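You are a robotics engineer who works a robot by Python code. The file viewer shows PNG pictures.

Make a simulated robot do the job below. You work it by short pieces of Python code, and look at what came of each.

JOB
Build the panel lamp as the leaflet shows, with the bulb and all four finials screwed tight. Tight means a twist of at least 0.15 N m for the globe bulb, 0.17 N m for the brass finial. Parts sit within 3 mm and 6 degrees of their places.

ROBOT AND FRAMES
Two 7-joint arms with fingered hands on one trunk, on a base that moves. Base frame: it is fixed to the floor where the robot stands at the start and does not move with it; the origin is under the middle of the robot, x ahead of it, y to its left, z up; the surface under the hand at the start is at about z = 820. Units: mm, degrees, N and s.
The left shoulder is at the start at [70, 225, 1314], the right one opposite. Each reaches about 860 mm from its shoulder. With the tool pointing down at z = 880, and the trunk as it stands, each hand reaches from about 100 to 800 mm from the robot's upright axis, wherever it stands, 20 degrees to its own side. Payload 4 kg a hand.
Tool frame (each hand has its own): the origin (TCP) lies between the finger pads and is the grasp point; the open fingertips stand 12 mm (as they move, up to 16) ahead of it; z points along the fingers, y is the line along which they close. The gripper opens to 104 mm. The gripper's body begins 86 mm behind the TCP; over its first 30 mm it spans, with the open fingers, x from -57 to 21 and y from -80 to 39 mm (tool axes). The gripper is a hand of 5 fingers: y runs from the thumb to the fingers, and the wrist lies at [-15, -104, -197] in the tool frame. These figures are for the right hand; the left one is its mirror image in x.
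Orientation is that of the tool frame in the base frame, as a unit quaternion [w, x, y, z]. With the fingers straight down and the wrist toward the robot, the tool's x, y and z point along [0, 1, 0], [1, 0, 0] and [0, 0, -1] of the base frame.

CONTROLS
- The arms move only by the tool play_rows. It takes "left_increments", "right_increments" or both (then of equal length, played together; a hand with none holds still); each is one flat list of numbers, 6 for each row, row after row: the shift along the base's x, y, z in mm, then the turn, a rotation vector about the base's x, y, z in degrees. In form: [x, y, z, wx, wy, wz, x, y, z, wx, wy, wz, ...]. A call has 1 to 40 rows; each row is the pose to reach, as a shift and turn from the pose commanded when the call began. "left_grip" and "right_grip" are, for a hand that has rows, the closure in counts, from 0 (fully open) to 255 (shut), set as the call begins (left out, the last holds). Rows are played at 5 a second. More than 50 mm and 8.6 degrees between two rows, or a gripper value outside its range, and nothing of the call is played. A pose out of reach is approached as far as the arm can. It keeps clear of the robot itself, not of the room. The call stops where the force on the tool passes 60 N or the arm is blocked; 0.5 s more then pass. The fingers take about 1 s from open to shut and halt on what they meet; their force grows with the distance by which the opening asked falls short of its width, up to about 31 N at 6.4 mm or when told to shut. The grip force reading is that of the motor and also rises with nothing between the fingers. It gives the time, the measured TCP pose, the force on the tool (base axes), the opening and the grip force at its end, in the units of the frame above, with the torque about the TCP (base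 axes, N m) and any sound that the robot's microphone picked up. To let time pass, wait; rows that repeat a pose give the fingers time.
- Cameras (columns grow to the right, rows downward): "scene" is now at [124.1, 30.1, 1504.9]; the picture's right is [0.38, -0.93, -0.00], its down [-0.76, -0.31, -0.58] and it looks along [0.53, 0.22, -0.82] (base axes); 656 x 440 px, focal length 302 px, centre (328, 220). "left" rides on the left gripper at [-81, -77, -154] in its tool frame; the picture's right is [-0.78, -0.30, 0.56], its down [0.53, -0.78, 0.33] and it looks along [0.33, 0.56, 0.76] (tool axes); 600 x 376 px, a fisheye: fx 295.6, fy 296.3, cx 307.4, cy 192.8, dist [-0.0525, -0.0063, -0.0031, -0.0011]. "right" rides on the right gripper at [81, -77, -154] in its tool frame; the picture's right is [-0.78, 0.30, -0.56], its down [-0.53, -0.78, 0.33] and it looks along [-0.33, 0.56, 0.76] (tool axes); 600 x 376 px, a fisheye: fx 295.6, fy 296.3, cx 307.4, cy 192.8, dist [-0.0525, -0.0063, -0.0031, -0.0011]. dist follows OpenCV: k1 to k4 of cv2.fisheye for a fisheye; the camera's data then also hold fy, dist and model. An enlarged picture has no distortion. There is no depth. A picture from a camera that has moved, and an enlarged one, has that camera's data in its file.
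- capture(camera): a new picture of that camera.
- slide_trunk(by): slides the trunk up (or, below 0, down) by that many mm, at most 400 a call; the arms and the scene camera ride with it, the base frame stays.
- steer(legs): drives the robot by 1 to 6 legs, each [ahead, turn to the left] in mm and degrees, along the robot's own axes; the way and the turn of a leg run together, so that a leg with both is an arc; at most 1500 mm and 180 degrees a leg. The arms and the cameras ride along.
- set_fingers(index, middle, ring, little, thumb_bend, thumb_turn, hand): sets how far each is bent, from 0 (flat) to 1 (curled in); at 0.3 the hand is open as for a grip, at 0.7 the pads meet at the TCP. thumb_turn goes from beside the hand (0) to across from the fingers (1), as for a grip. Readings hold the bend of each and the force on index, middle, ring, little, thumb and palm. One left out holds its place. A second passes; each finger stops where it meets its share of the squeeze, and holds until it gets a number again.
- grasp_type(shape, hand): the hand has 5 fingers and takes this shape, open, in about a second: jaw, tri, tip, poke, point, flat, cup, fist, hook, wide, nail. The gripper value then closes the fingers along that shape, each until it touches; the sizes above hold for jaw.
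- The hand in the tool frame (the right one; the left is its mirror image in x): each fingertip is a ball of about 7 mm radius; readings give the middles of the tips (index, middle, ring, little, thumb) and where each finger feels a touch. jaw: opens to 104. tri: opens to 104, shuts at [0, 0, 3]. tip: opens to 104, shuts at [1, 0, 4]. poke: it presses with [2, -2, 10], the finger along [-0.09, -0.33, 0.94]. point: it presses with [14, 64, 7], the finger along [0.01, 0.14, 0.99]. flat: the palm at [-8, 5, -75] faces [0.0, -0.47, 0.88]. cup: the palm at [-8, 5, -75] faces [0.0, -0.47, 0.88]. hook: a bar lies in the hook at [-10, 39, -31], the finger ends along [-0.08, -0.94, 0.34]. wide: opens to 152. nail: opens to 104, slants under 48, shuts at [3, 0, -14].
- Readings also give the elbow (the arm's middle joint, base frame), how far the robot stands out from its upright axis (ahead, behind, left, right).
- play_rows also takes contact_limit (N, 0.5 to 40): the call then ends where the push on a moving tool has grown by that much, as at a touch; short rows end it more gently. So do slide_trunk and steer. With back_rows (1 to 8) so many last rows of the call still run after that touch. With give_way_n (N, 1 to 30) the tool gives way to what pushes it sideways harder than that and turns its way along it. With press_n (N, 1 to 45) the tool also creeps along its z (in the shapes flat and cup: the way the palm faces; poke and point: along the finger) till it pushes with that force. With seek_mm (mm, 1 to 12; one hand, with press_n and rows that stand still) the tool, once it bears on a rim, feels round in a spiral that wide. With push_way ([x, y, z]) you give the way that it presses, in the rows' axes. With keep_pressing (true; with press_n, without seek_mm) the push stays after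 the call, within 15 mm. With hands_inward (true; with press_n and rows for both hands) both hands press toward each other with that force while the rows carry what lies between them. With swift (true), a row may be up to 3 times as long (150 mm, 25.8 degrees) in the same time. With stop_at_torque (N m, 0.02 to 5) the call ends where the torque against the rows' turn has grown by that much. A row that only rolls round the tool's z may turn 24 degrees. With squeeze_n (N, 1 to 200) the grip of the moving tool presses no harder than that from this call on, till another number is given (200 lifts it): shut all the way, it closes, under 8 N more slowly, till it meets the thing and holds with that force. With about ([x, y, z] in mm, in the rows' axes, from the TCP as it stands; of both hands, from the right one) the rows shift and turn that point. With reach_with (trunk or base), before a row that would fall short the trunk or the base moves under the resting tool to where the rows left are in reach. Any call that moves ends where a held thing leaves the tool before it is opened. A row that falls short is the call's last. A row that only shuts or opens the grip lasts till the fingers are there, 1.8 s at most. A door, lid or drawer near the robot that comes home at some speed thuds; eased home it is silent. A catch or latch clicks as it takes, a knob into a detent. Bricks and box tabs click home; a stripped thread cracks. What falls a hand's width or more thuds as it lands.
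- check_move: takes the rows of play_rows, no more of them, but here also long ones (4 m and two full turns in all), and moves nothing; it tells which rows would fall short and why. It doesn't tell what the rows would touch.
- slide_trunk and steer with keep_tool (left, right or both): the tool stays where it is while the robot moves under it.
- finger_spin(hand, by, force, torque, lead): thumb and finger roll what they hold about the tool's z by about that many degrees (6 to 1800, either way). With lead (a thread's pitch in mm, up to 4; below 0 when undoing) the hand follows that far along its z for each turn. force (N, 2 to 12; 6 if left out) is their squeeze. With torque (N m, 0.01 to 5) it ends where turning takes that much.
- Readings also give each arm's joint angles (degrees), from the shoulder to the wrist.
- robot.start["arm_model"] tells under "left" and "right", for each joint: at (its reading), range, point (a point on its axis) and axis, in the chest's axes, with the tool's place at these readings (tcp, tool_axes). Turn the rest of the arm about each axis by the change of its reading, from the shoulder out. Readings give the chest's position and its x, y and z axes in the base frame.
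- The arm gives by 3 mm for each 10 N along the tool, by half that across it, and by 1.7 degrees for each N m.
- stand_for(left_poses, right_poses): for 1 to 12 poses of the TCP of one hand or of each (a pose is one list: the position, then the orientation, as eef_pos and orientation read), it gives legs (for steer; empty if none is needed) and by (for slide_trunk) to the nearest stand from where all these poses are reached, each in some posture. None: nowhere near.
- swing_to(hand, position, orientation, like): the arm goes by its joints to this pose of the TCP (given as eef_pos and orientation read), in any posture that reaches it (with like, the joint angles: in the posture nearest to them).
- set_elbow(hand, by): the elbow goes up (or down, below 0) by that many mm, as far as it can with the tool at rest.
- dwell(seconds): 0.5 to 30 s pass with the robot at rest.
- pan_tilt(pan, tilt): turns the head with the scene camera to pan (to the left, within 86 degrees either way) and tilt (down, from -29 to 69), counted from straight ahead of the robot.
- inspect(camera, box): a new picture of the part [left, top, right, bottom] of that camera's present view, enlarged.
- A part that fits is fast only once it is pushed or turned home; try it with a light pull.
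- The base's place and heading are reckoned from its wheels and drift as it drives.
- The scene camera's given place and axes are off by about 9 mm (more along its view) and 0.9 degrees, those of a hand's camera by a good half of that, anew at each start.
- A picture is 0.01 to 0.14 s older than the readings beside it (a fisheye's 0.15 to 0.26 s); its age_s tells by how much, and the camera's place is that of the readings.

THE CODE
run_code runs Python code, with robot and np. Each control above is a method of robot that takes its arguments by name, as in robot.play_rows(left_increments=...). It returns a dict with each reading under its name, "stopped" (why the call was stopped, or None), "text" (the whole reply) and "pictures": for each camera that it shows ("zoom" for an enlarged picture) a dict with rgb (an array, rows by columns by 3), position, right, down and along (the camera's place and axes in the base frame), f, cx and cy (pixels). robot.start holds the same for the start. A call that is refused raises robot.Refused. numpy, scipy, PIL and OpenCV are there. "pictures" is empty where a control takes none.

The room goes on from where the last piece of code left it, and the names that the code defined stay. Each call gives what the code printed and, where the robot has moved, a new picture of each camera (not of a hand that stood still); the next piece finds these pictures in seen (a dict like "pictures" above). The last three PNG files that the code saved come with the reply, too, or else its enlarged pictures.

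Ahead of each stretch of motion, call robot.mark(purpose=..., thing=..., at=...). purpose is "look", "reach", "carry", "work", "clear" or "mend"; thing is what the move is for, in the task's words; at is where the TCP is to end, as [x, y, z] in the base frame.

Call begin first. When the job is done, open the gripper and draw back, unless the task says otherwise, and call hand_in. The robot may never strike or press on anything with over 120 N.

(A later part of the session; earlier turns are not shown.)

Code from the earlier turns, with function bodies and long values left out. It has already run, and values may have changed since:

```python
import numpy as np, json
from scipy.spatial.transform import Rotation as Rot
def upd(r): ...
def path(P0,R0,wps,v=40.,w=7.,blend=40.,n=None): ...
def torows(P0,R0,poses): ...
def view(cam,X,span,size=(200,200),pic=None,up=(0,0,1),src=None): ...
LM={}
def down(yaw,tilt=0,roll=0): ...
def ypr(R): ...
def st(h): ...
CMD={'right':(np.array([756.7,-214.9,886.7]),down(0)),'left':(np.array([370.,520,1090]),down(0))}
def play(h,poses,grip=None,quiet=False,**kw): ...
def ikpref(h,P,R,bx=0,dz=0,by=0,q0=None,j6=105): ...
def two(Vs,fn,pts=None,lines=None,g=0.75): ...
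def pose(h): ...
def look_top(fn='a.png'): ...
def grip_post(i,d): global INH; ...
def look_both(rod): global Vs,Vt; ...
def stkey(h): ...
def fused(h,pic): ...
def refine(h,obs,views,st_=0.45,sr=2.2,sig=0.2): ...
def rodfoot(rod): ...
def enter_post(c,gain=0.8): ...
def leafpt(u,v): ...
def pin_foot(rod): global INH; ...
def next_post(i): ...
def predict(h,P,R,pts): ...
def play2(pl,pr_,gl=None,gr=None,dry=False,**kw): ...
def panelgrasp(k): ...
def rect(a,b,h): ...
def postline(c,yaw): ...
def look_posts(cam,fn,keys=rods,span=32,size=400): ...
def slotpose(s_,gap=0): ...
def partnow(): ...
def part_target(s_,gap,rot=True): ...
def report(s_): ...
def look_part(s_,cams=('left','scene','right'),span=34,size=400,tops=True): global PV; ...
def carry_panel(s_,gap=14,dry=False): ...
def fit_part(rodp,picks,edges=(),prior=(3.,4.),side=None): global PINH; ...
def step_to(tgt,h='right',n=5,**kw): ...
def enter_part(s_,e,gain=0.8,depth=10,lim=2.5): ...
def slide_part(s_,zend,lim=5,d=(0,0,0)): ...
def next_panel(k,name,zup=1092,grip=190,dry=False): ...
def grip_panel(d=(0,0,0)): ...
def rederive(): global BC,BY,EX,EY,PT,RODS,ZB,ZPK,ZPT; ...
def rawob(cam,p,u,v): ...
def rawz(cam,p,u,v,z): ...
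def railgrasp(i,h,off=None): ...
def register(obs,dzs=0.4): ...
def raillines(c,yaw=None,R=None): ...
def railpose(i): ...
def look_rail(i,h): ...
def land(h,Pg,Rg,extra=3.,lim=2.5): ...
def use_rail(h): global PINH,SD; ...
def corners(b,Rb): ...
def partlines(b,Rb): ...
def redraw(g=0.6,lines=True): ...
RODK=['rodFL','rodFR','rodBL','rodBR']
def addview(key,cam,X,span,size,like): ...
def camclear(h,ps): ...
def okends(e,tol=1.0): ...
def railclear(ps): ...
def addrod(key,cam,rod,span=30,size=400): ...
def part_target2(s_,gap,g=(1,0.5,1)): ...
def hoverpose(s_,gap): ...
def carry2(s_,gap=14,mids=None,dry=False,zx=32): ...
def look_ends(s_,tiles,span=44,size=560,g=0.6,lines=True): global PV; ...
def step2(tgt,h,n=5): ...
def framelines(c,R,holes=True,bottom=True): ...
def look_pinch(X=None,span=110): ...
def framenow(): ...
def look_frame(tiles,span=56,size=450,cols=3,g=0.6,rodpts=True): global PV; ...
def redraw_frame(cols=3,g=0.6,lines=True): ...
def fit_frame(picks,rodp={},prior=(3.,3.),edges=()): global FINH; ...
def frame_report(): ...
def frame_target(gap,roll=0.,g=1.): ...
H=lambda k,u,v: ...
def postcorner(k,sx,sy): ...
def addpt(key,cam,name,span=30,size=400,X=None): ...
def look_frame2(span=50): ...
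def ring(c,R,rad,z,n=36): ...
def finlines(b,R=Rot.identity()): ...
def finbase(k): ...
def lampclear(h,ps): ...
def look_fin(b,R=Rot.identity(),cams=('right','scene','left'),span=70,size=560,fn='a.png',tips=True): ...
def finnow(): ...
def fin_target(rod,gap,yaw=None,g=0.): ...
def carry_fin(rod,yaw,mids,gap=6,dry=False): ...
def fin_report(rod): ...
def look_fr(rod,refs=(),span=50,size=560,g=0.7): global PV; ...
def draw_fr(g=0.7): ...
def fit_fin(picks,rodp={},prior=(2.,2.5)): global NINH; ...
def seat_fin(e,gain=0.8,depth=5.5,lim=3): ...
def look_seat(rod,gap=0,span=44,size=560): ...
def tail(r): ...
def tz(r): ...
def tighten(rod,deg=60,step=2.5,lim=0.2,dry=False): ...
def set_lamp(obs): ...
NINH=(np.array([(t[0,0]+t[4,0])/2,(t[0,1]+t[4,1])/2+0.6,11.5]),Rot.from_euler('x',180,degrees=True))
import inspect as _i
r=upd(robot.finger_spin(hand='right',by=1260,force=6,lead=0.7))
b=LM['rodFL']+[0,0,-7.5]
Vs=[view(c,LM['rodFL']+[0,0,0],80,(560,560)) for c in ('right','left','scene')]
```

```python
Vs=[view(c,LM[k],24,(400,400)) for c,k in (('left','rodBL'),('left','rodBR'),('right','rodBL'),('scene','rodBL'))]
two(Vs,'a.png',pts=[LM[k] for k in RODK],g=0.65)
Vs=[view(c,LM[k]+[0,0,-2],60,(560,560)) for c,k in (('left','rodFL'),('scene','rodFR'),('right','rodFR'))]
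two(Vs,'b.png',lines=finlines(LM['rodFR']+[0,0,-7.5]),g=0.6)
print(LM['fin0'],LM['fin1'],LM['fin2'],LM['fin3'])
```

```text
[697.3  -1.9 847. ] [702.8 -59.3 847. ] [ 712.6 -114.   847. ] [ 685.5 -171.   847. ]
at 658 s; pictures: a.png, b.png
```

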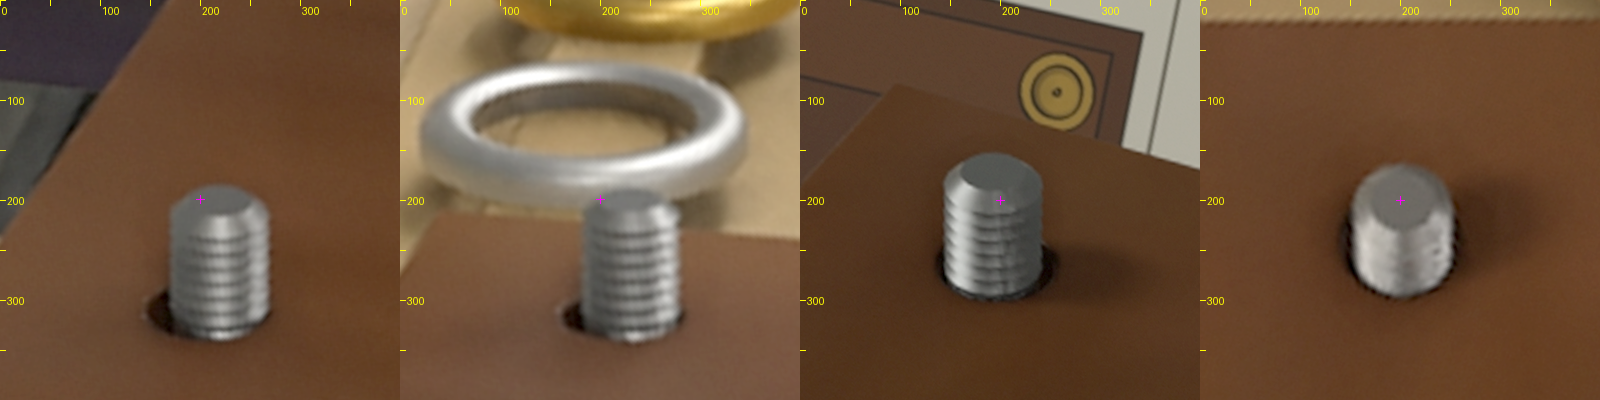

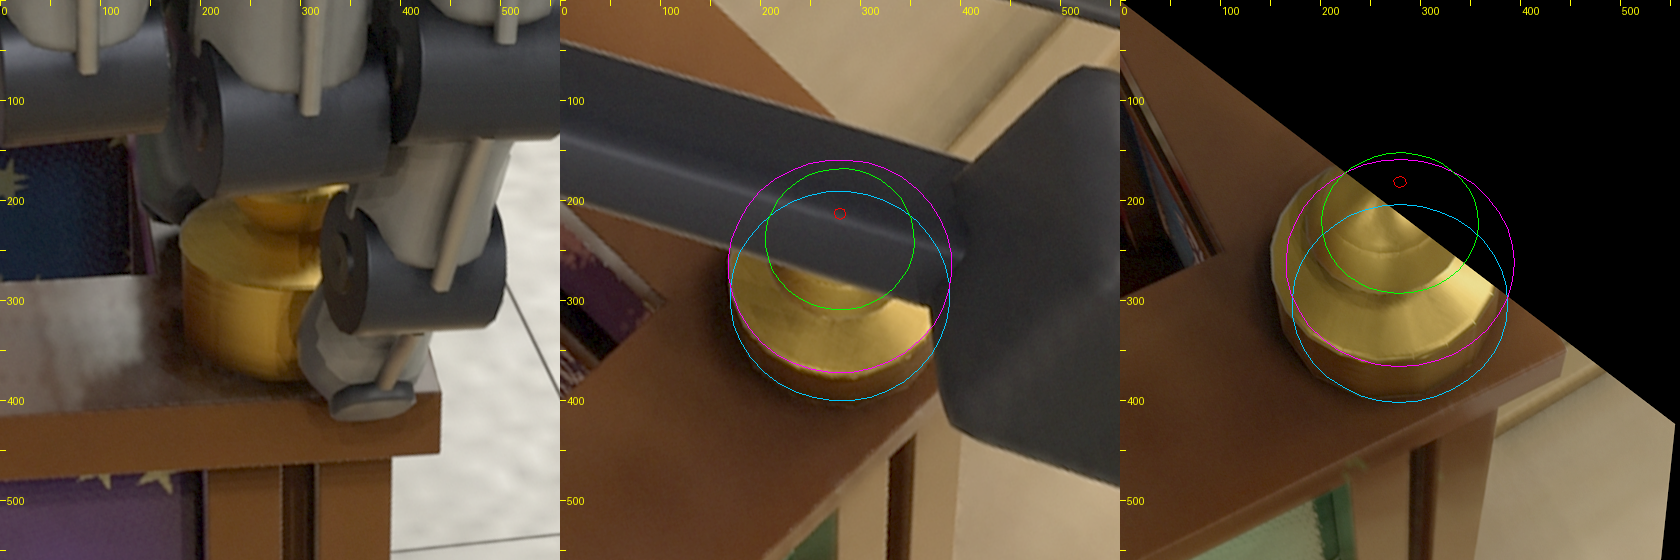

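```python
rr=robot.capture(camera='left');pc=rr['pictures']['left']
c=np.array(pc['position']);d=LM['rodBR']-c;print(c,c+d*(825-c[2])/d[2])
Vs=[view('left',LM['rodBR'],150,(700,700))]
two(Vs,'a.png',g=0.7)
P,R=CMD['right']
Pt=finbase('fin1')+[0,0,12.6+8];Rt=down(92)
for P_,y in [(Pt,92),(Pt,100),(np.r_[LM['rodBR'][:2],1066],92),(np.r_[LM['rodBR'][:2],1066],105),(np.r_[LM['rodBR'][:2],1066],120)]:
    print(P_,y,ikpref('right',P_,down(y)))
```

```text
[ 474.5  338.1 1231.6] [ 685.2 -709.7  825. ]
[702.8 -59.3 848. ] 92 (array([ 64.3,  -2.8, -54. ,   7.2,  90.1, -58.4, -99.4]), 42.6, array([ 371.2, -192.7, 1182. ]))
[702.8 -59.3 848. ] 100 (array([  64.8,   -2.9,  -57.7,    7.3,   92.6,  -61. , -105.4]), 50.7, array([ 371.9, -191.7, 1183.9]))
[ 563.4 -103.6 1066. ] 92 (array([  48.5,   13.4,  -20.7,   80.3,   64.9, -105. ,  -56.4]), 0.0, array([ 323.7, -294.7, 1114.1]))
[ 563.4 -103.6 1066. ] 105 (array([  54.4,   16.3,  -29.6,   73.1,   75.1, -105.1,  -66.8]), 0.0, array([ 339.7, -308.1, 1142.1]))
[ 563.4 -103.6 1066. ] 120 (array([  62.5,   18.3,  -43.2,   64.6,   87.1, -105.2,  -80.2]), 0.0, array([ 358.4, -315.7, 1180.5]))
at 658 s; pictures: a.png
```

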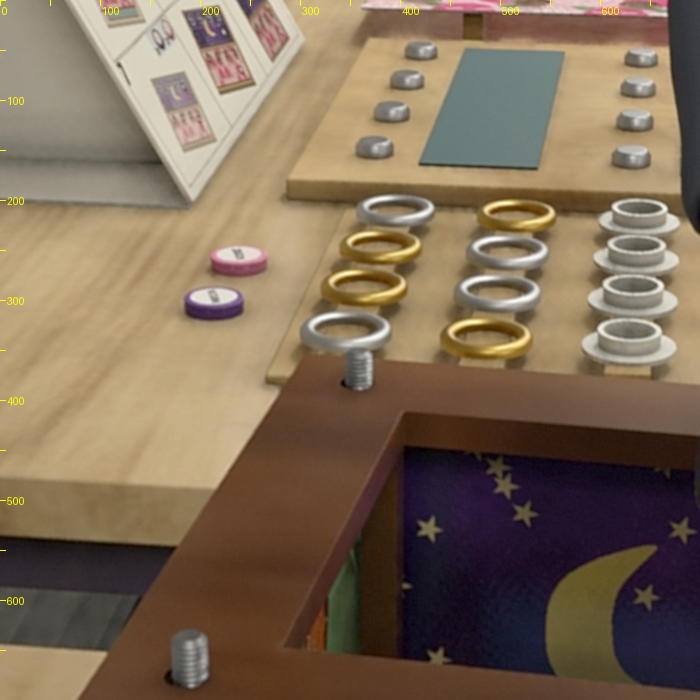

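```python
P,R=CMD['right'];print(P,ypr(R))
for k,y in (('fin1',108),('fin1',100),('fin0',112),('fin0',120)):
  for dz in (-60,-80,-100):
    q,e,el=ikpref('right',finbase(k)+[0,0,13],down(y),0,dz);print(k,y,dz,q,e,el,lampclear('right',[(finbase(k)+[0,0,z],down(y)) for z in (13,30,60,90,120)]))
for k,y in (('rodBR',108),('rodBL',112),('rodFR',112),('rodFR',140)):
  for dz in (-80,-100):
    print(k,y,dz,ikpref('right',np.r_[LM[k][:2],1066],down(y),0,dz))
Pt=finbase('fin1')+[0,0,12.6+8+85];Rt=down(108)
wp=[(P+[0,0,48],R),(np.array([640,-30,1115.]),down(108)),(np.r_[Pt[:2]+[2,0],1040],Rt),(Pt,Rt)]
ps=path(P,R,wp,v=38,w=7,blend=35)
print(len(ps),lampclear('right',ps),robot.check_move(right_increments=torows(P,R,ps))['text'])
print(' | '.join(str(p.round(0).tolist()) for p,_ in ps))
```

```text
[ 436.3   29.5 1065.7] [105.11, 0.09, 0.08]
fin1 108 -60 [  69.7   -3.   -58.5    7.3   92.   -70.1 -108.4] 46.7 [ 381.7 -190.5 1149.8] 53.1
fin1 108 -80 [  71.5   -2.9  -61.1    7.2   94.8  -72.2 -107.4] 42.9 [ 384.7 -190.6 1139.2] 53.1
fin1 108 -100 [  73.4   -2.9  -63.3    7.2   97.2  -74.3 -106.3] 39.5 [ 387.4 -190.6 1128.7] 53.1
fin1 100 -60 [  69.2   -2.8  -55.2    7.3   90.1  -67.7 -102.3] 38.6 [ 381.3 -192.4 1147.9] 36.0
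fin1 100 -80 [  70.9   -2.8  -54.5    7.3   89.4  -70.  -101.2] 34.8 [ 384.3 -192.6 1137.4] 36.0
fin1 100 -100 [  72.6   -2.8  -55.1    7.3   90.1  -72.2 -100.1] 31.3 [ 387.1 -192.7 1126.9] 36.0
fin0 112 -60 [  69.4   -8.   -55.9    7.2   87.9  -68.4 -107.8] 52.8 [ 377.5 -162.8 1150.3] 39.0
fin0 112 -80 [  71.1   -7.9  -57.1    7.4   89.2  -70.6 -106.6] 49.0 [ 380.5 -163.2 1139.3] 39.0
fin0 112 -100 [  73.    -7.9  -58.6    7.2   91.1  -72.7 -105.6] 45.6 [ 383.2 -162.7 1129.1] 39.0
fin0 120 -60 [  69.8   -8.4  -56.9    7.2   87.1  -70.9 -113.9] 60.5 [ 377.7 -160.4 1152.3] 55.3
fin0 120 -80 [  71.7   -8.2  -60.6    7.3   91.2  -72.9 -112.8] 56.8 [ 380.6 -160.5 1141.5] 55.3
fin0 120 -100 [  73.5   -8.2  -62.     7.3   92.9  -75.  -111.8] 53.5 [ 383.2 -160.4 1130.8] 55.3
rodBR 108 -80 (array([  66.9,   20.6,  -39.4,   72. ,   89.2, -105.2,  -62.3]), 0.0, array([ 364.2, -329.3, 1125.5]))
rodBR 108 -100 (array([  69.9,   21.3,  -41.2,   71.5,   92. , -105.2,  -61. ]), 0.0, array([ 368.4, -332.4, 1121. ]))
rodBL 112 -80 (array([  68.5,    0.6,  -35.9,   61. ,   76.1, -105.1,  -62.1]), 0.0, array([ 382.9, -216.7, 1128.2]))
rodBL 112 -100 (array([  71.3,    1.2,  -37.5,   60.5,   79.1, -105.1,  -60.7]), 0.0, array([ 387.7, -219.7, 1123.4]))
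rodFR 112 -80 (array([  54.7,   29.5,  -35.2,  105.7,   96.4, -105.1,  -44.9]), 0.0, array([ 318.2, -377.7, 1078.1]))
rodFR 112 -100 (array([  58. ,   30. ,  -36. ,  105.2,   99.1, -105.1,  -43.2]), 0.0, array([ 325.9, -379.7, 1073.3]))
rodFR 140 -80 (array([  69.9,   31.6,  -56.3,   95.8,  112.3, -105.3,  -71.1]), 0.0, array([ 345.7, -383.8, 1144.7]))
rodFR 140 -100 (array([  73.2,   31.8,  -57.4,   95.4,  115.1, -105.3,  -70. ]), 0.0, array([ 349.8, -384.8, 1140.7]))
14 55.2 every row is in reach
right fingertips at the last pose, as now bent (base frame): [[695.0, -41.0, 930.0], [711.0, -60.0, 984.0], [728.0, -58.0, 992.0], [739.0, -55.0, 998.0], [709.0, -81.0, 930.0]]
[436.0, 29.0, 1078.0] | [445.0, 27.0, 1103.0] | [471.0, 19.0, 1114.0] | [508.0, 9.0, 1114.0] | [544.0, -2.0, 1114.0] | [580.0, -12.0, 1115.0] | [616.0, -23.0, 1114.0] | [647.0, -34.0, 1102.0] | [672.0, -44.0, 1078.0] | [693.0, -54.0, 1050.0] | [703.0, -59.0, 1017.0] | [704.0, -59.0, 980.0] | [703.0, -59.0, 945.0] | [703.0, -59.0, 933.0]
at 658 s; pictures: scene
```

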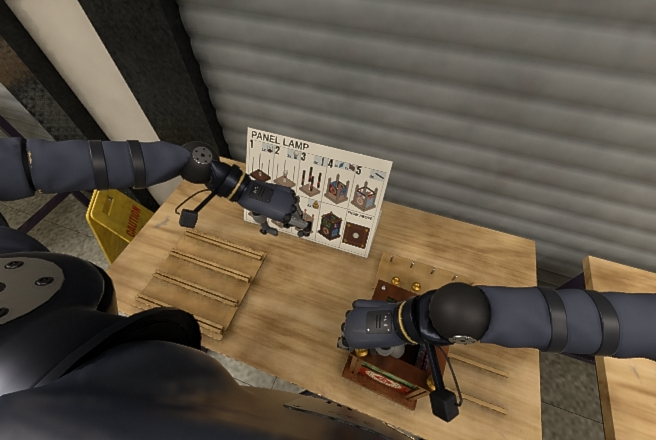

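```python
P,R=CMD['right']
for k,y in (('fin1',95),('fin1',108),('fin0',112)):
  for dz in (0,50,85):
    Pt=finbase(k)+[0,0,12+dz]
    ps=path(P,R,[(P+[0,0,48],R),(np.array([640,-30,1115.]),down(y)),(np.r_[Pt[:2],1040],down(y)),(Pt,down(y))],v=38,w=7,blend=35)
    print(k,y,dz,robot.check_move(right_increments=torows(P,R,ps))['text'].split('right fingertips')[0].strip())
```

```text
fin1 95 0 every row is in reach
fin1 95 50 every row is in reach
fin1 95 85 every row is in reach
fin1 108 0 every row is in reach
fin1 108 50 every row is in reach
fin1 108 85 every row is in reach
fin0 112 0 right hand would fall short: row 17 (row 17: the arm is stretched; short by 10.0 mm and 0.0 degrees; the last pose is in reach with the trunk moved by -100.0 mm; with reach_with the robot looks for a place from which the rows are in reach)
fin0 112 50 every row is in reach
fin0 112 85 every row is in reach
at 658 s; pictures: scene
```

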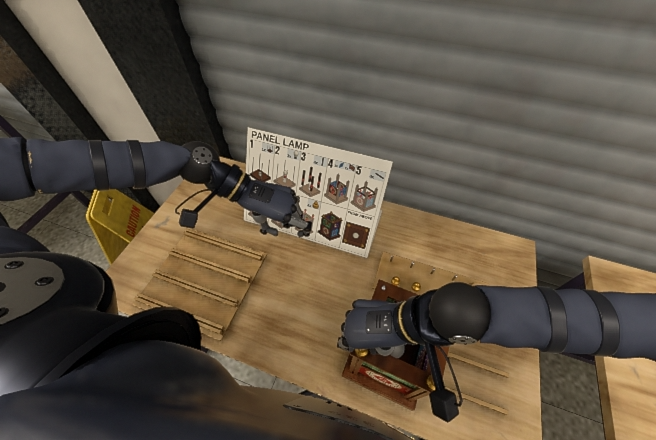

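```python
P,R=CMD['right']
Pt=finbase('fin1')+[0,0,12.6+10+85];Rt=down(105)
wp=[(P+[0,0,50],R),(np.array([640,-30,1116.]),Rt),(np.r_[Pt[:2]+[2,0],1040],Rt),(Pt,Rt)]
ps=path(P,R,wp,v=38,w=7,blend=28)
print(lampclear('right',ps),[p.round(0).tolist() for p,_ in ps[:3]])
robot.mark(purpose='reach',thing='brass finial',at=(finbase('fin1')+[0,0,13]).tolist())
r=play('right',ps,grip=160)
if not r['stopped']:
    r=upd(robot.slide_trunk(by=-85));tail(r)
    for h in ('left','right'): CMD[h]=pose(h);st(h)
    print(r['chest position'] if 'chest position' in r else r['text'][-300:])
    Vs=look_fin(finbase('fin1'),cams=('right','scene','left'))
```

```text
49.5 [[436.0, 29.0, 1078.0], [442.0, 28.0, 1106.0], [470.0, 20.0, 1116.0]]
t 661.2 stopped: None
  eef_pos [703.1, -60.6, 934.9] | contact_force [0.0, 0.0, 0.0] | wrist_torque [0.02, -0.03, 0.0] | opening 37.6 | grasp_force 0.1 | finger forces [0.0, 0.1, 0.0, 0.0, 0.1, 0.0] | joint angles [59.1, 21.6, -93.6, 58.9, 114.1, -52.3, -86.0]
   ["right joints allow a turn about the tool's z of: [30.0, -50.0]"]
  pose right [702.5 -60.6 935.3] yaw,tilt,roll [104.99, 0.23, -0.0] tips [[-0.3, 25.5, 3.9], [-8.7, -4.1, -46.8], [0.4, -27.1, 2.7]]
[]
  pose left [ 575.6  239.2 1020.1] yaw,tilt,roll [-79.92, 14.87, 0.22] tips [[-2.0, 29.2, -14.4], [8.8, -3.9, -47.3], [-1.0, -29.8, -14.5]]
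  pose right [702.4 -59.8 851.7] yaw,tilt,roll [105.02, 0.17, 0.01] tips [[-0.3, 25.5, 3.9], [-8.7, -4.1, -46.8], [0.4, -27.1, 2.7]]
[190.4, -2.0, 1357.2]
at 663 s; pictures: scene, right, left, a.png
```

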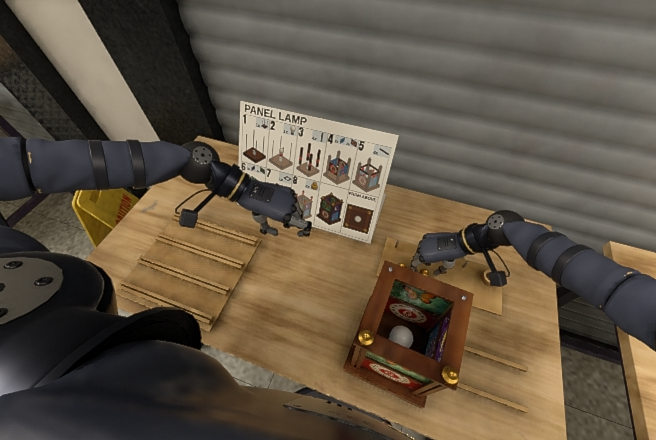

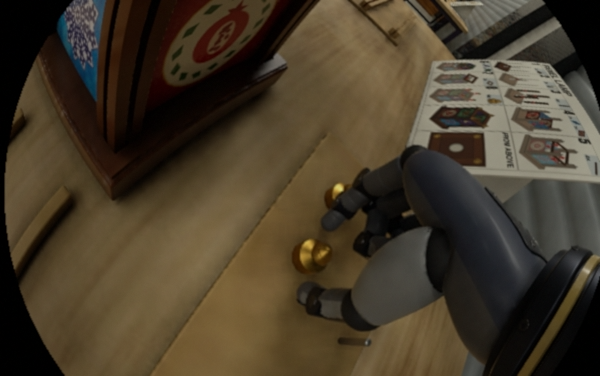

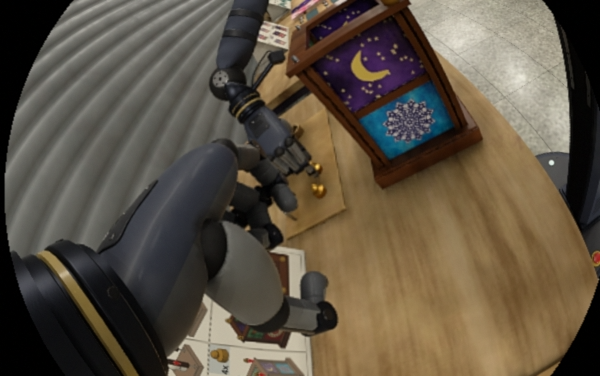

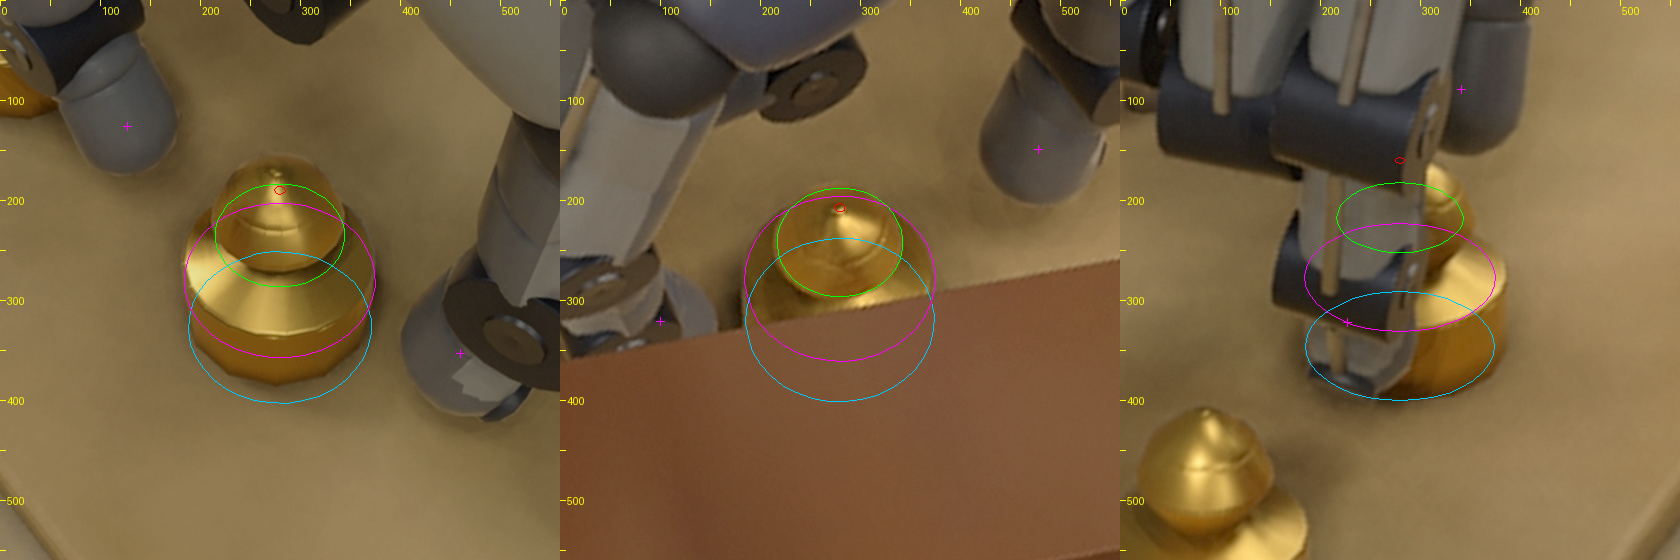

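```python
P,R=CMD['right'];Pt=np.array([702.7,-58.9,841.0])
ps=[(P+(Pt-P)*np.array([min(1,a*1.6),min(1,a*1.6),a]),R) for a in (0.35,0.68,0.9,1.0)]
r=play('right',ps,contact_limit=2.5)
if not r['stopped']:
    P,R=CMD['right']
    r=play('right',[(P,R)]*5,grip=255,squeeze_n=8)
    print(r.get('right_touch'))
    Vs=look_fin(finbase('fin1'),cams=('right','scene','left'))
```

```text
t 663.8 stopped: None
  eef_pos [703.2, -58.4, 840.1] | contact_force [1.1, -1.0, 0.7] | wrist_torque [0.0, 0.02, 0.02] | opening 37.6 | grasp_force 0.0 | finger forces [0.0, 0.1, 0.0, 0.1, 0.0, 0.1] | joint angles [58.3, 20.3, -94.0, 56.1, 115.1, -51.9, -88.0]
   ["right joints allow a turn about the tool's z of: [30.0, -40.0]"]
  pose right [703.3 -58.3 839.9] yaw,tilt,roll [105.01, 0.11, -0.06] tips [[-0.3, 25.5, 3.9], [-8.7, -4.1, -46.8], [0.4, -27.1, 2.7]]
t 665.8 stopped: None
  eef_pos [703.1, -58.4, 839.9] | contact_force [0.1, -0.5, 1.0] | wrist_torque [-0.01, -0.01, -0.01] | opening 19.1 | grasp_force 8.0 | finger forces [8.9, 0.0, 0.0, 0.0, 7.7, 0.0] | joint angles [58.3, 20.3, -94.0, 56.1, 115.1, -52.0, -88.1]
   ["right joints allow a turn about the tool's z of: [30.0, -40.0]"]
  pose right [703.3 -58.3 839.8] yaw,tilt,roll [105.03, 0.19, -0.06] tips [[0.5, 15.8, 4.5], [-8.9, -3.9, -55.6], [-0.2, -17.9, 2.1]]
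[[1.0, 11.1, 4.3], None, None, None, [0.1, -11.7, 2.0]]
at 666 s; pictures: scene, right, a.png
```

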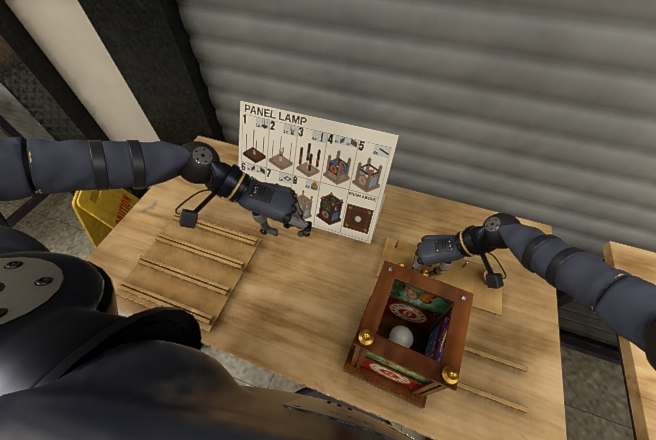

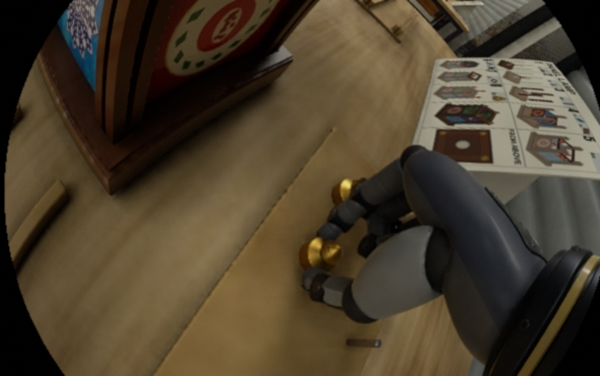

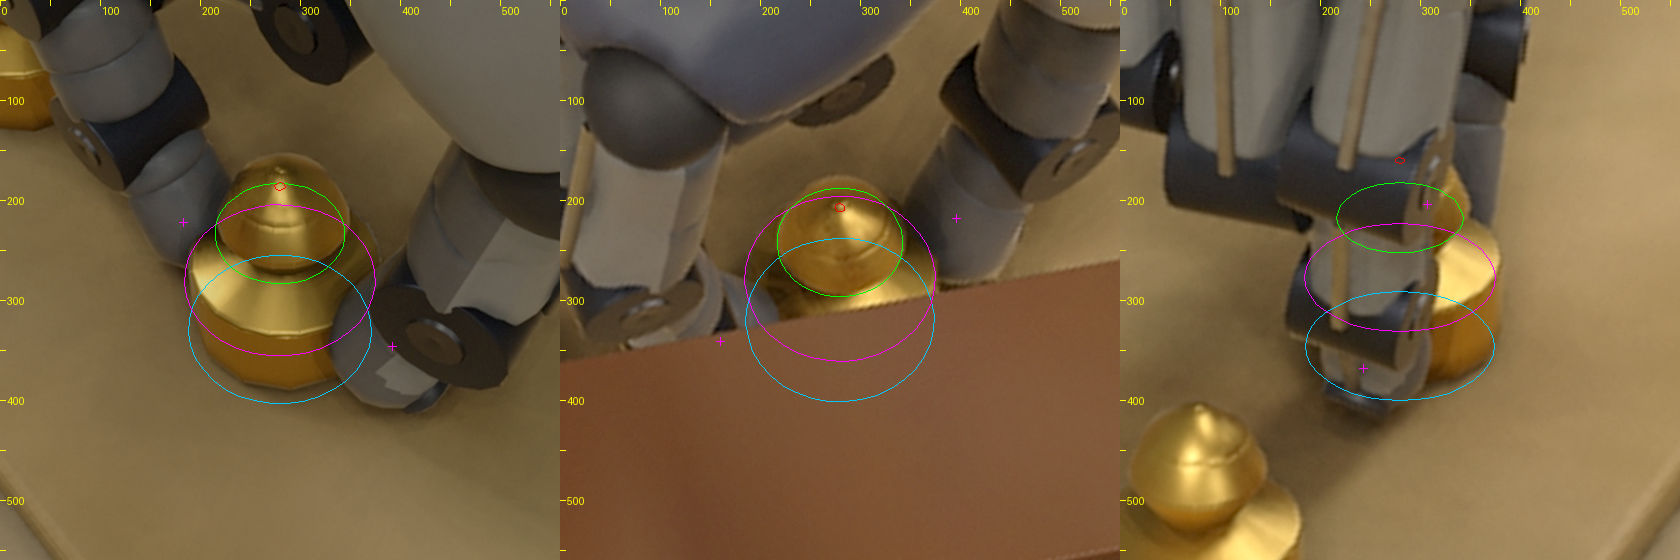

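```python
NINH=(np.array([0.5,-0.5,10.0]),Rot.from_matrix(np.diag([1.,-1,-1])))
r=carry_fin('rodBR',105,[(690,-64,1010,105),(650,-78,1092,105),(590,-96,1104,105)],gap=7)
if r is not None: look_fr('rodBR',refs=('rBL','lBL','sBL'))
```

```text
13 every row is in reach 45.8
t 668.8 stopped: None
  eef_pos [564.4, -103.8, 1078.4] | contact_force [0.4, 0.1, -1.2] | wrist_torque [-0.02, -0.01, 0.0] | opening 18.3 | grasp_force 8.1 | finger forces [6.9, 0.0, 0.0, 0.0, 6.9, 0.1] | joint angles [82.8, 53.1, -96.9, 120.5, 106.2, -53.1, -47.4]
   ["right joints allow a turn about the tool's z of: [80.0, -170.0]"]
  pose right [ 563.9 -103.7 1078.1] yaw,tilt,roll [105.0, -0.05, -0.16] tips [[0.5, 15.8, 4.5], [-10.0, -2.0, -58.9], [0.8, -17.9, 2.6]]
  base - rod tip [ 0.2 -0.7  7.9] lean deg [-0.2  0. ]
at 669 s; pictures: scene, right, a.png, b.png
```

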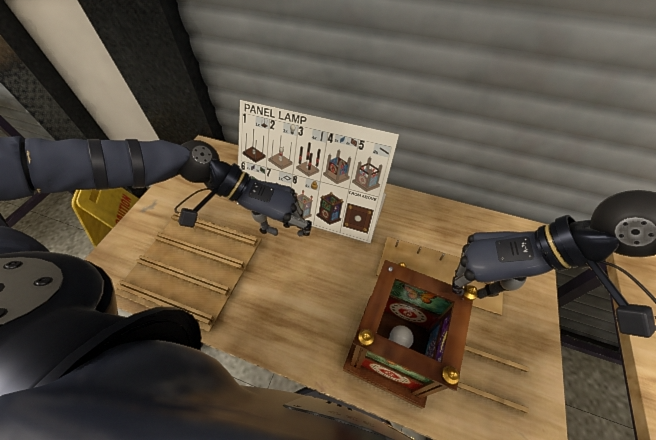

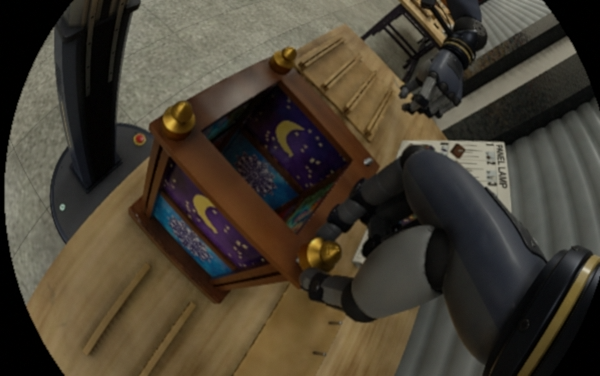

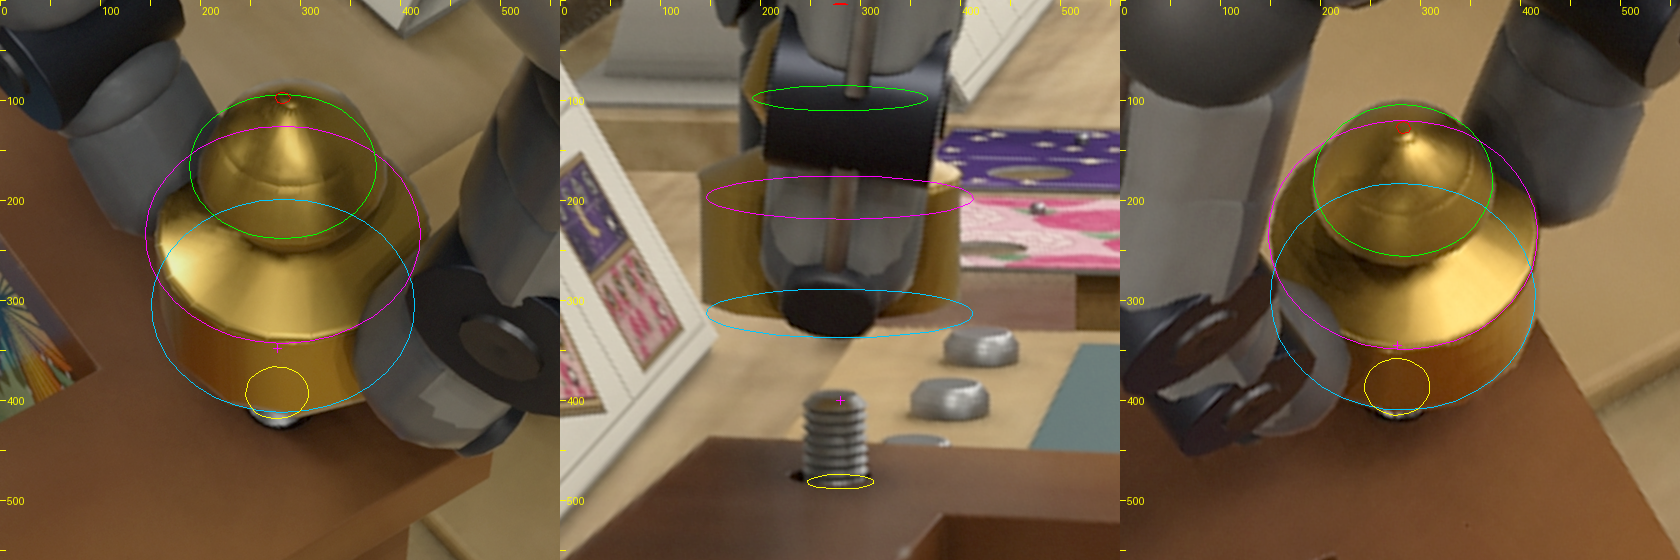

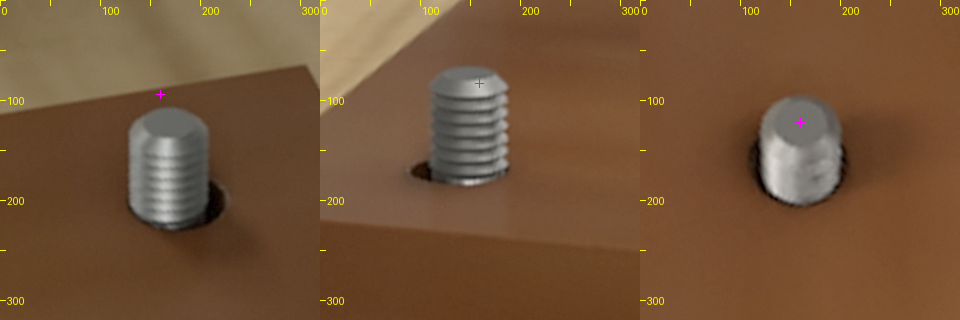

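```python
P,R=pose('right');Pc,Rc=CMD['right'];print(P,Pc)
r=step2((Pc+np.array([-0.75,1.15,-6.0]),Rc),'right')
look_fr('rodBR',refs=())
```

```text
[ 563.9 -103.7 1078.1] [ 563.1 -103.7 1078.4]
t 670.0 stopped: None
  eef_pos [562.6, -100.9, 1072.3] | contact_force [0.3, -0.1, -0.9] | wrist_torque [0.0, -0.02, 0.0] | opening 18.3 | grasp_force 7.9 | finger forces [7.4, 0.0, 0.0, 0.1, 7.4, 0.1] | joint angles [82.0, 52.9, -97.2, 120.2, 105.4, -52.5, -47.5]
   ["right joints allow a turn about the tool's z of: [170.0, -170.0]"]
  pose right [ 563.1 -101.1 1072.5] yaw,tilt,roll [104.98, 0.04, -0.17] tips [[1.9, 14.9, 4.1], [-10.0, -2.0, -58.9], [0.1, -18.1, 3.0]]
  base - rod tip [-0.6  1.9  2.3] lean deg [-0.2 -0.1]
at 670 s; pictures: scene, right, a.png
```

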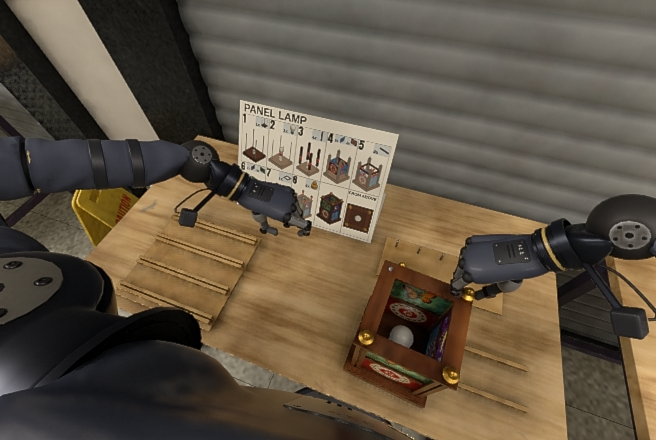

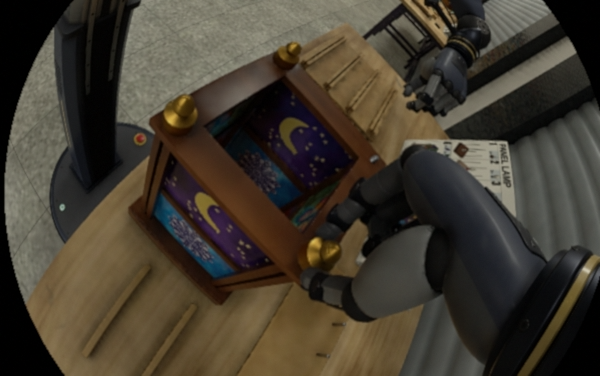

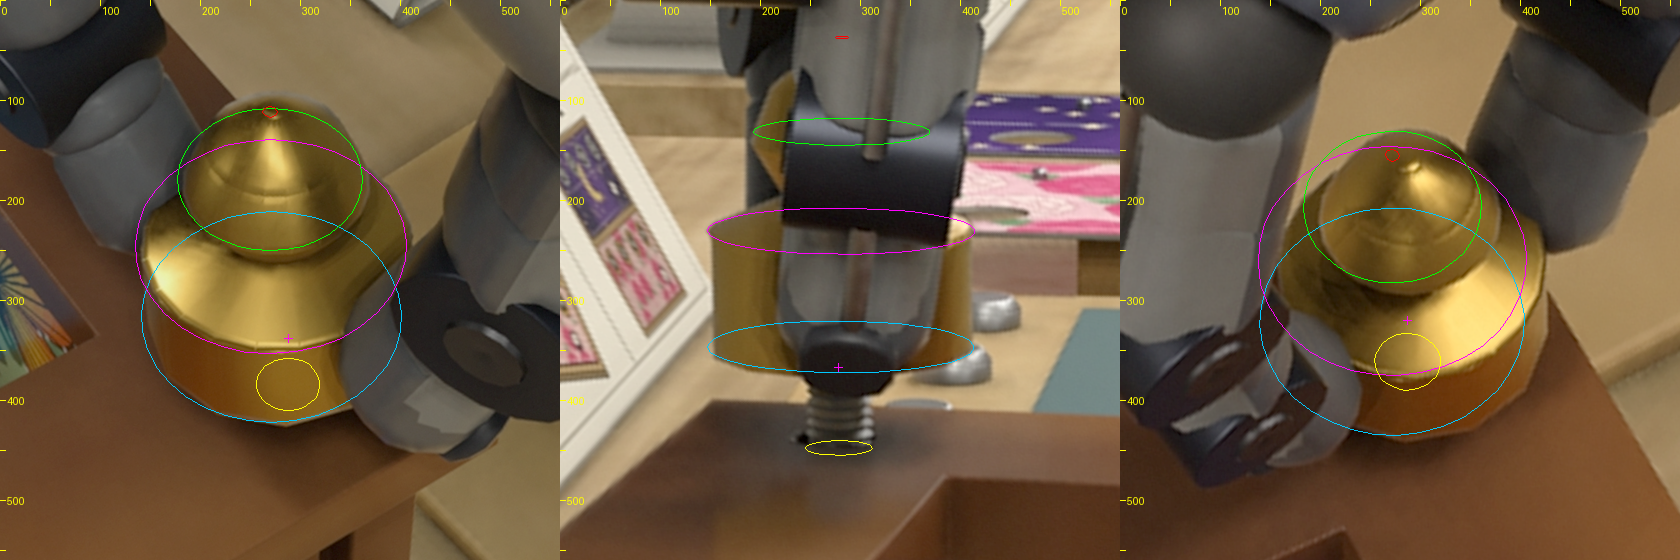

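```python
r=seat_fin(np.array([-0.2,0.0,1.2]))
look_fr('rodBR',refs=())
```

```text
t 671.8 stopped: stopped in row 6 (right hand): the force on the tool changed by as much as was asked; the commanded pose now lies on the row's line, as far along as the tool got
  eef_pos [563.0, -102.7, 1068.1] | contact_force [-0.4, -0.6, 0.8] | wrist_torque [0.01, 0.0, 0.0] | opening 18.4 | grasp_force 8.8 | finger forces [7.5, 0.0, 0.0, 0.0, 7.8, 0.0] | joint angles [82.4, 52.7, -98.5, 120.0, 105.5, -51.6, -47.9]
   ["right joints allow a turn about the tool's z of: [170.0, -170.0]", "stopped in row 6 (right hand): the force on the tool changed by as much as was asked; the commanded pose now lies on the row's line, as far along as the tool got"]
  pose right [ 563.2 -102.1 1068.2] yaw,tilt,roll [105.0, 0.02, -0.17] tips [[1.9, 14.9, 4.1], [-10.0, -2.0, -58.9], [0.1, -18.1, 3.0]]
  base - rod tip [-0.5  0.9 -1.9] lean deg [-0.2 -0.1]
at 672 s; pictures: scene, right, a.png
```

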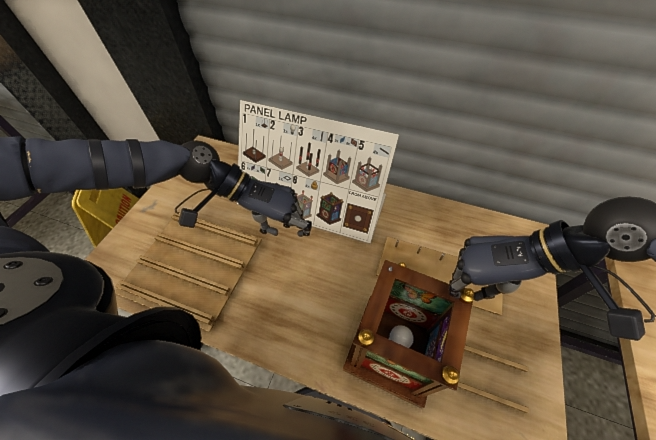

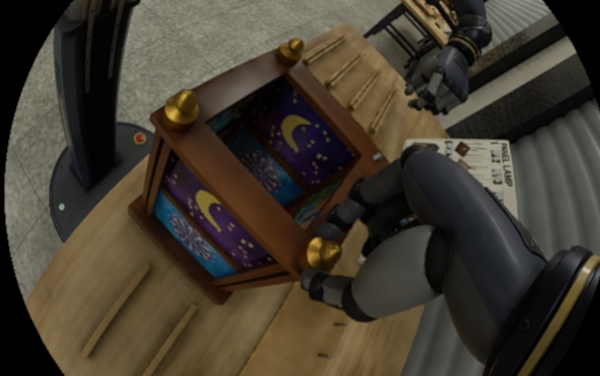

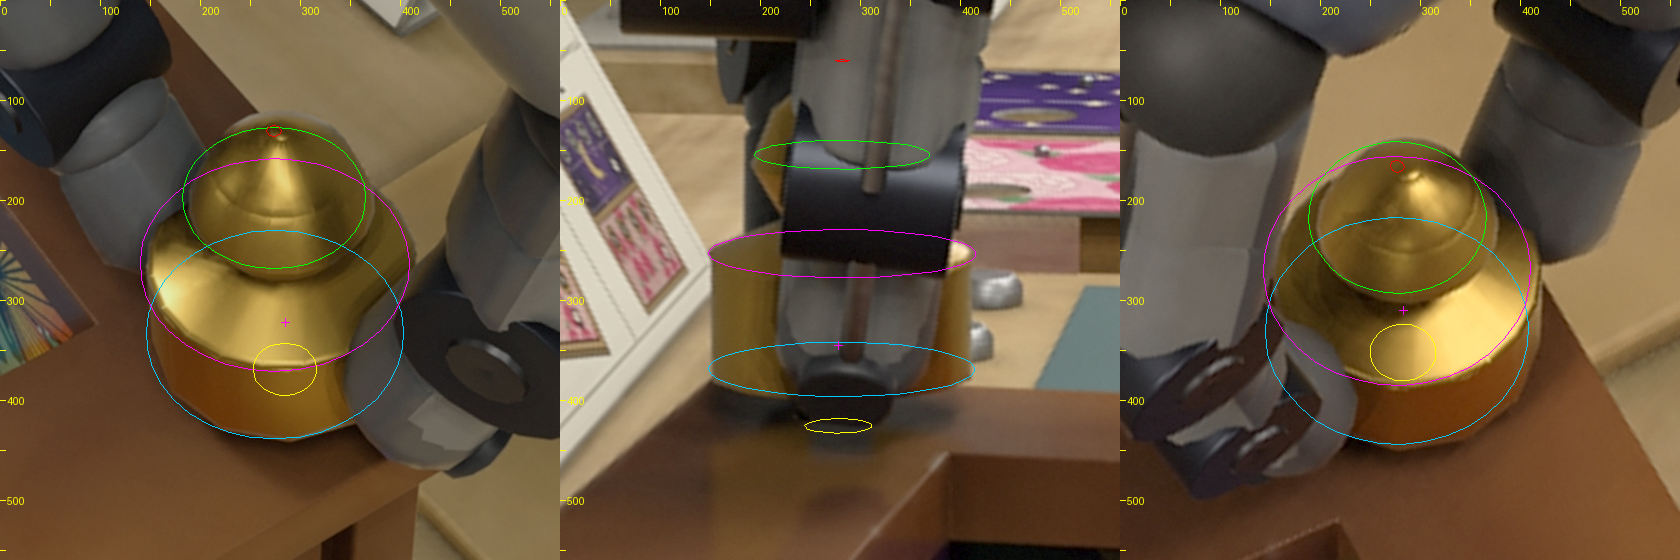

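```python
robot.mark(purpose='work',thing='brass finial',at=[563,-102,1065])
r=upd(robot.finger_spin(hand='right',by=1500,force=6,lead=0.7))
CMD['right']=pose('right');tail(r);st('right');print(r['right_wrist_torque'],r['right_contact_force'])
Vs=look_seat('rodBR',0)
```

```text
['fingers rolled: 1350.0', 'strokes: 30']
  pose right [ 563.3 -102.4 1065.6] yaw,tilt,roll [104.96, 0.02, -0.18] tips [[1.0, 19.7, 4.5], [-9.6, -3.0, -51.0], [0.3, -21.9, 3.0]]
[-0.02, -0.01, 0.0] [-0.2, -1.9, 0.0]
at 731 s; pictures: scene, right, a.png
```

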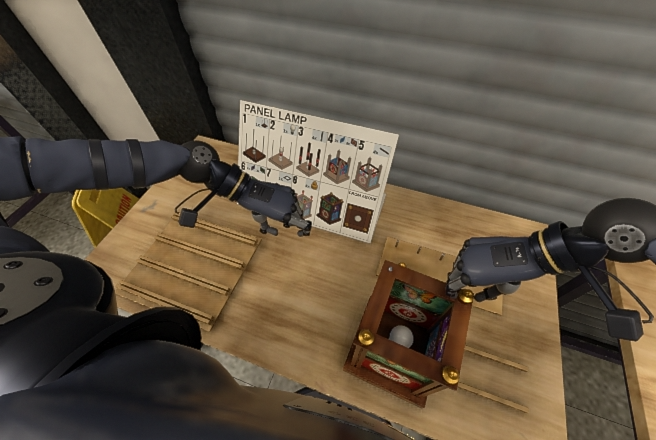

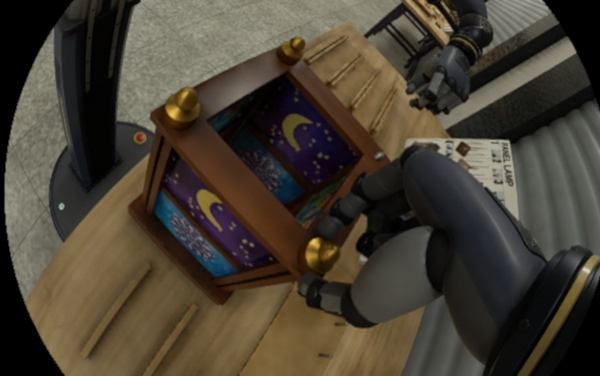

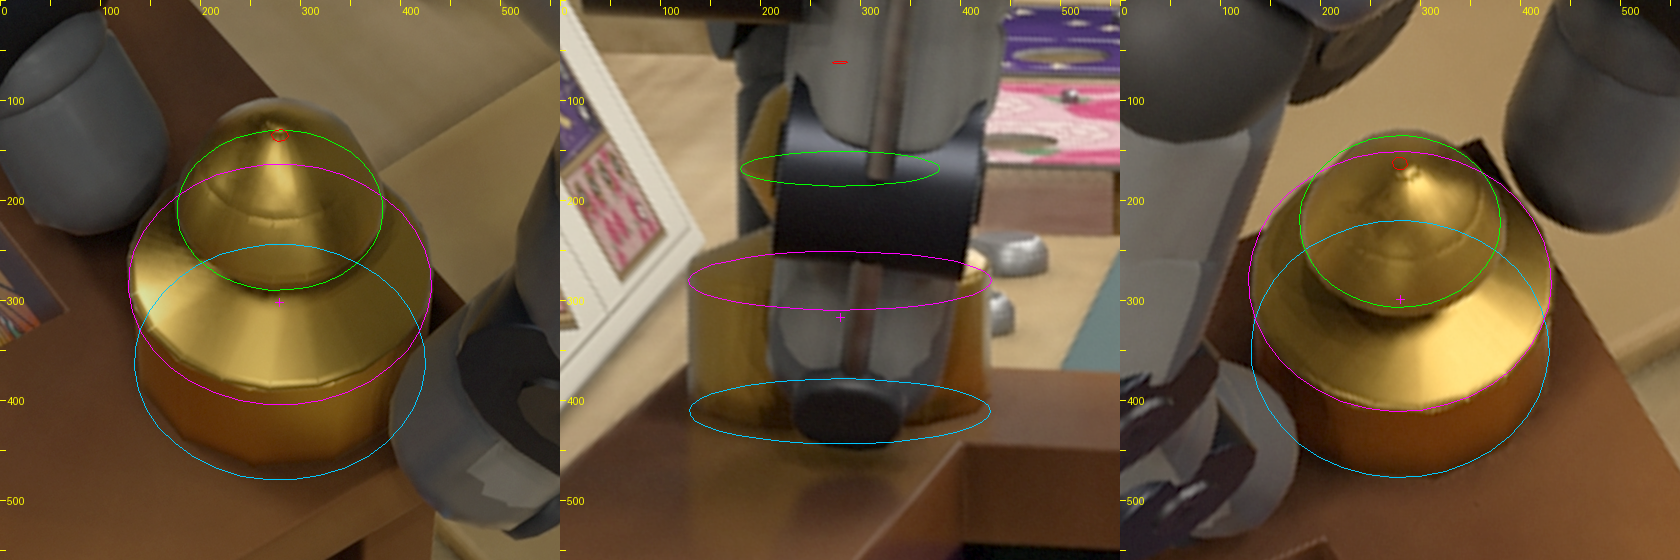

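```python
r=upd(robot.finger_spin(hand='right',by=720,force=6,lead=0.1))
CMD['right']=pose('right');tail(r);st('right');print(r['right_wrist_torque'],r['right_contact_force'])
Vs=look_seat('rodBR',0)
```

```text
['fingers rolled: 222.0', 'strokes: 5', 'stopped: the grip shut on nothing']
  pose right [ 556.9  -93.5 1066.2] yaw,tilt,roll [-134.96, -0.21, 0.43] tips [[2.8, 2.3, 4.0], [-8.9, -3.7, -49.7], [-2.2, -3.3, 2.5]]
[0.01, 0.02, -0.03] [-2.0, 1.1, -0.3]
at 764 s; pictures: scene, right, a.png
```

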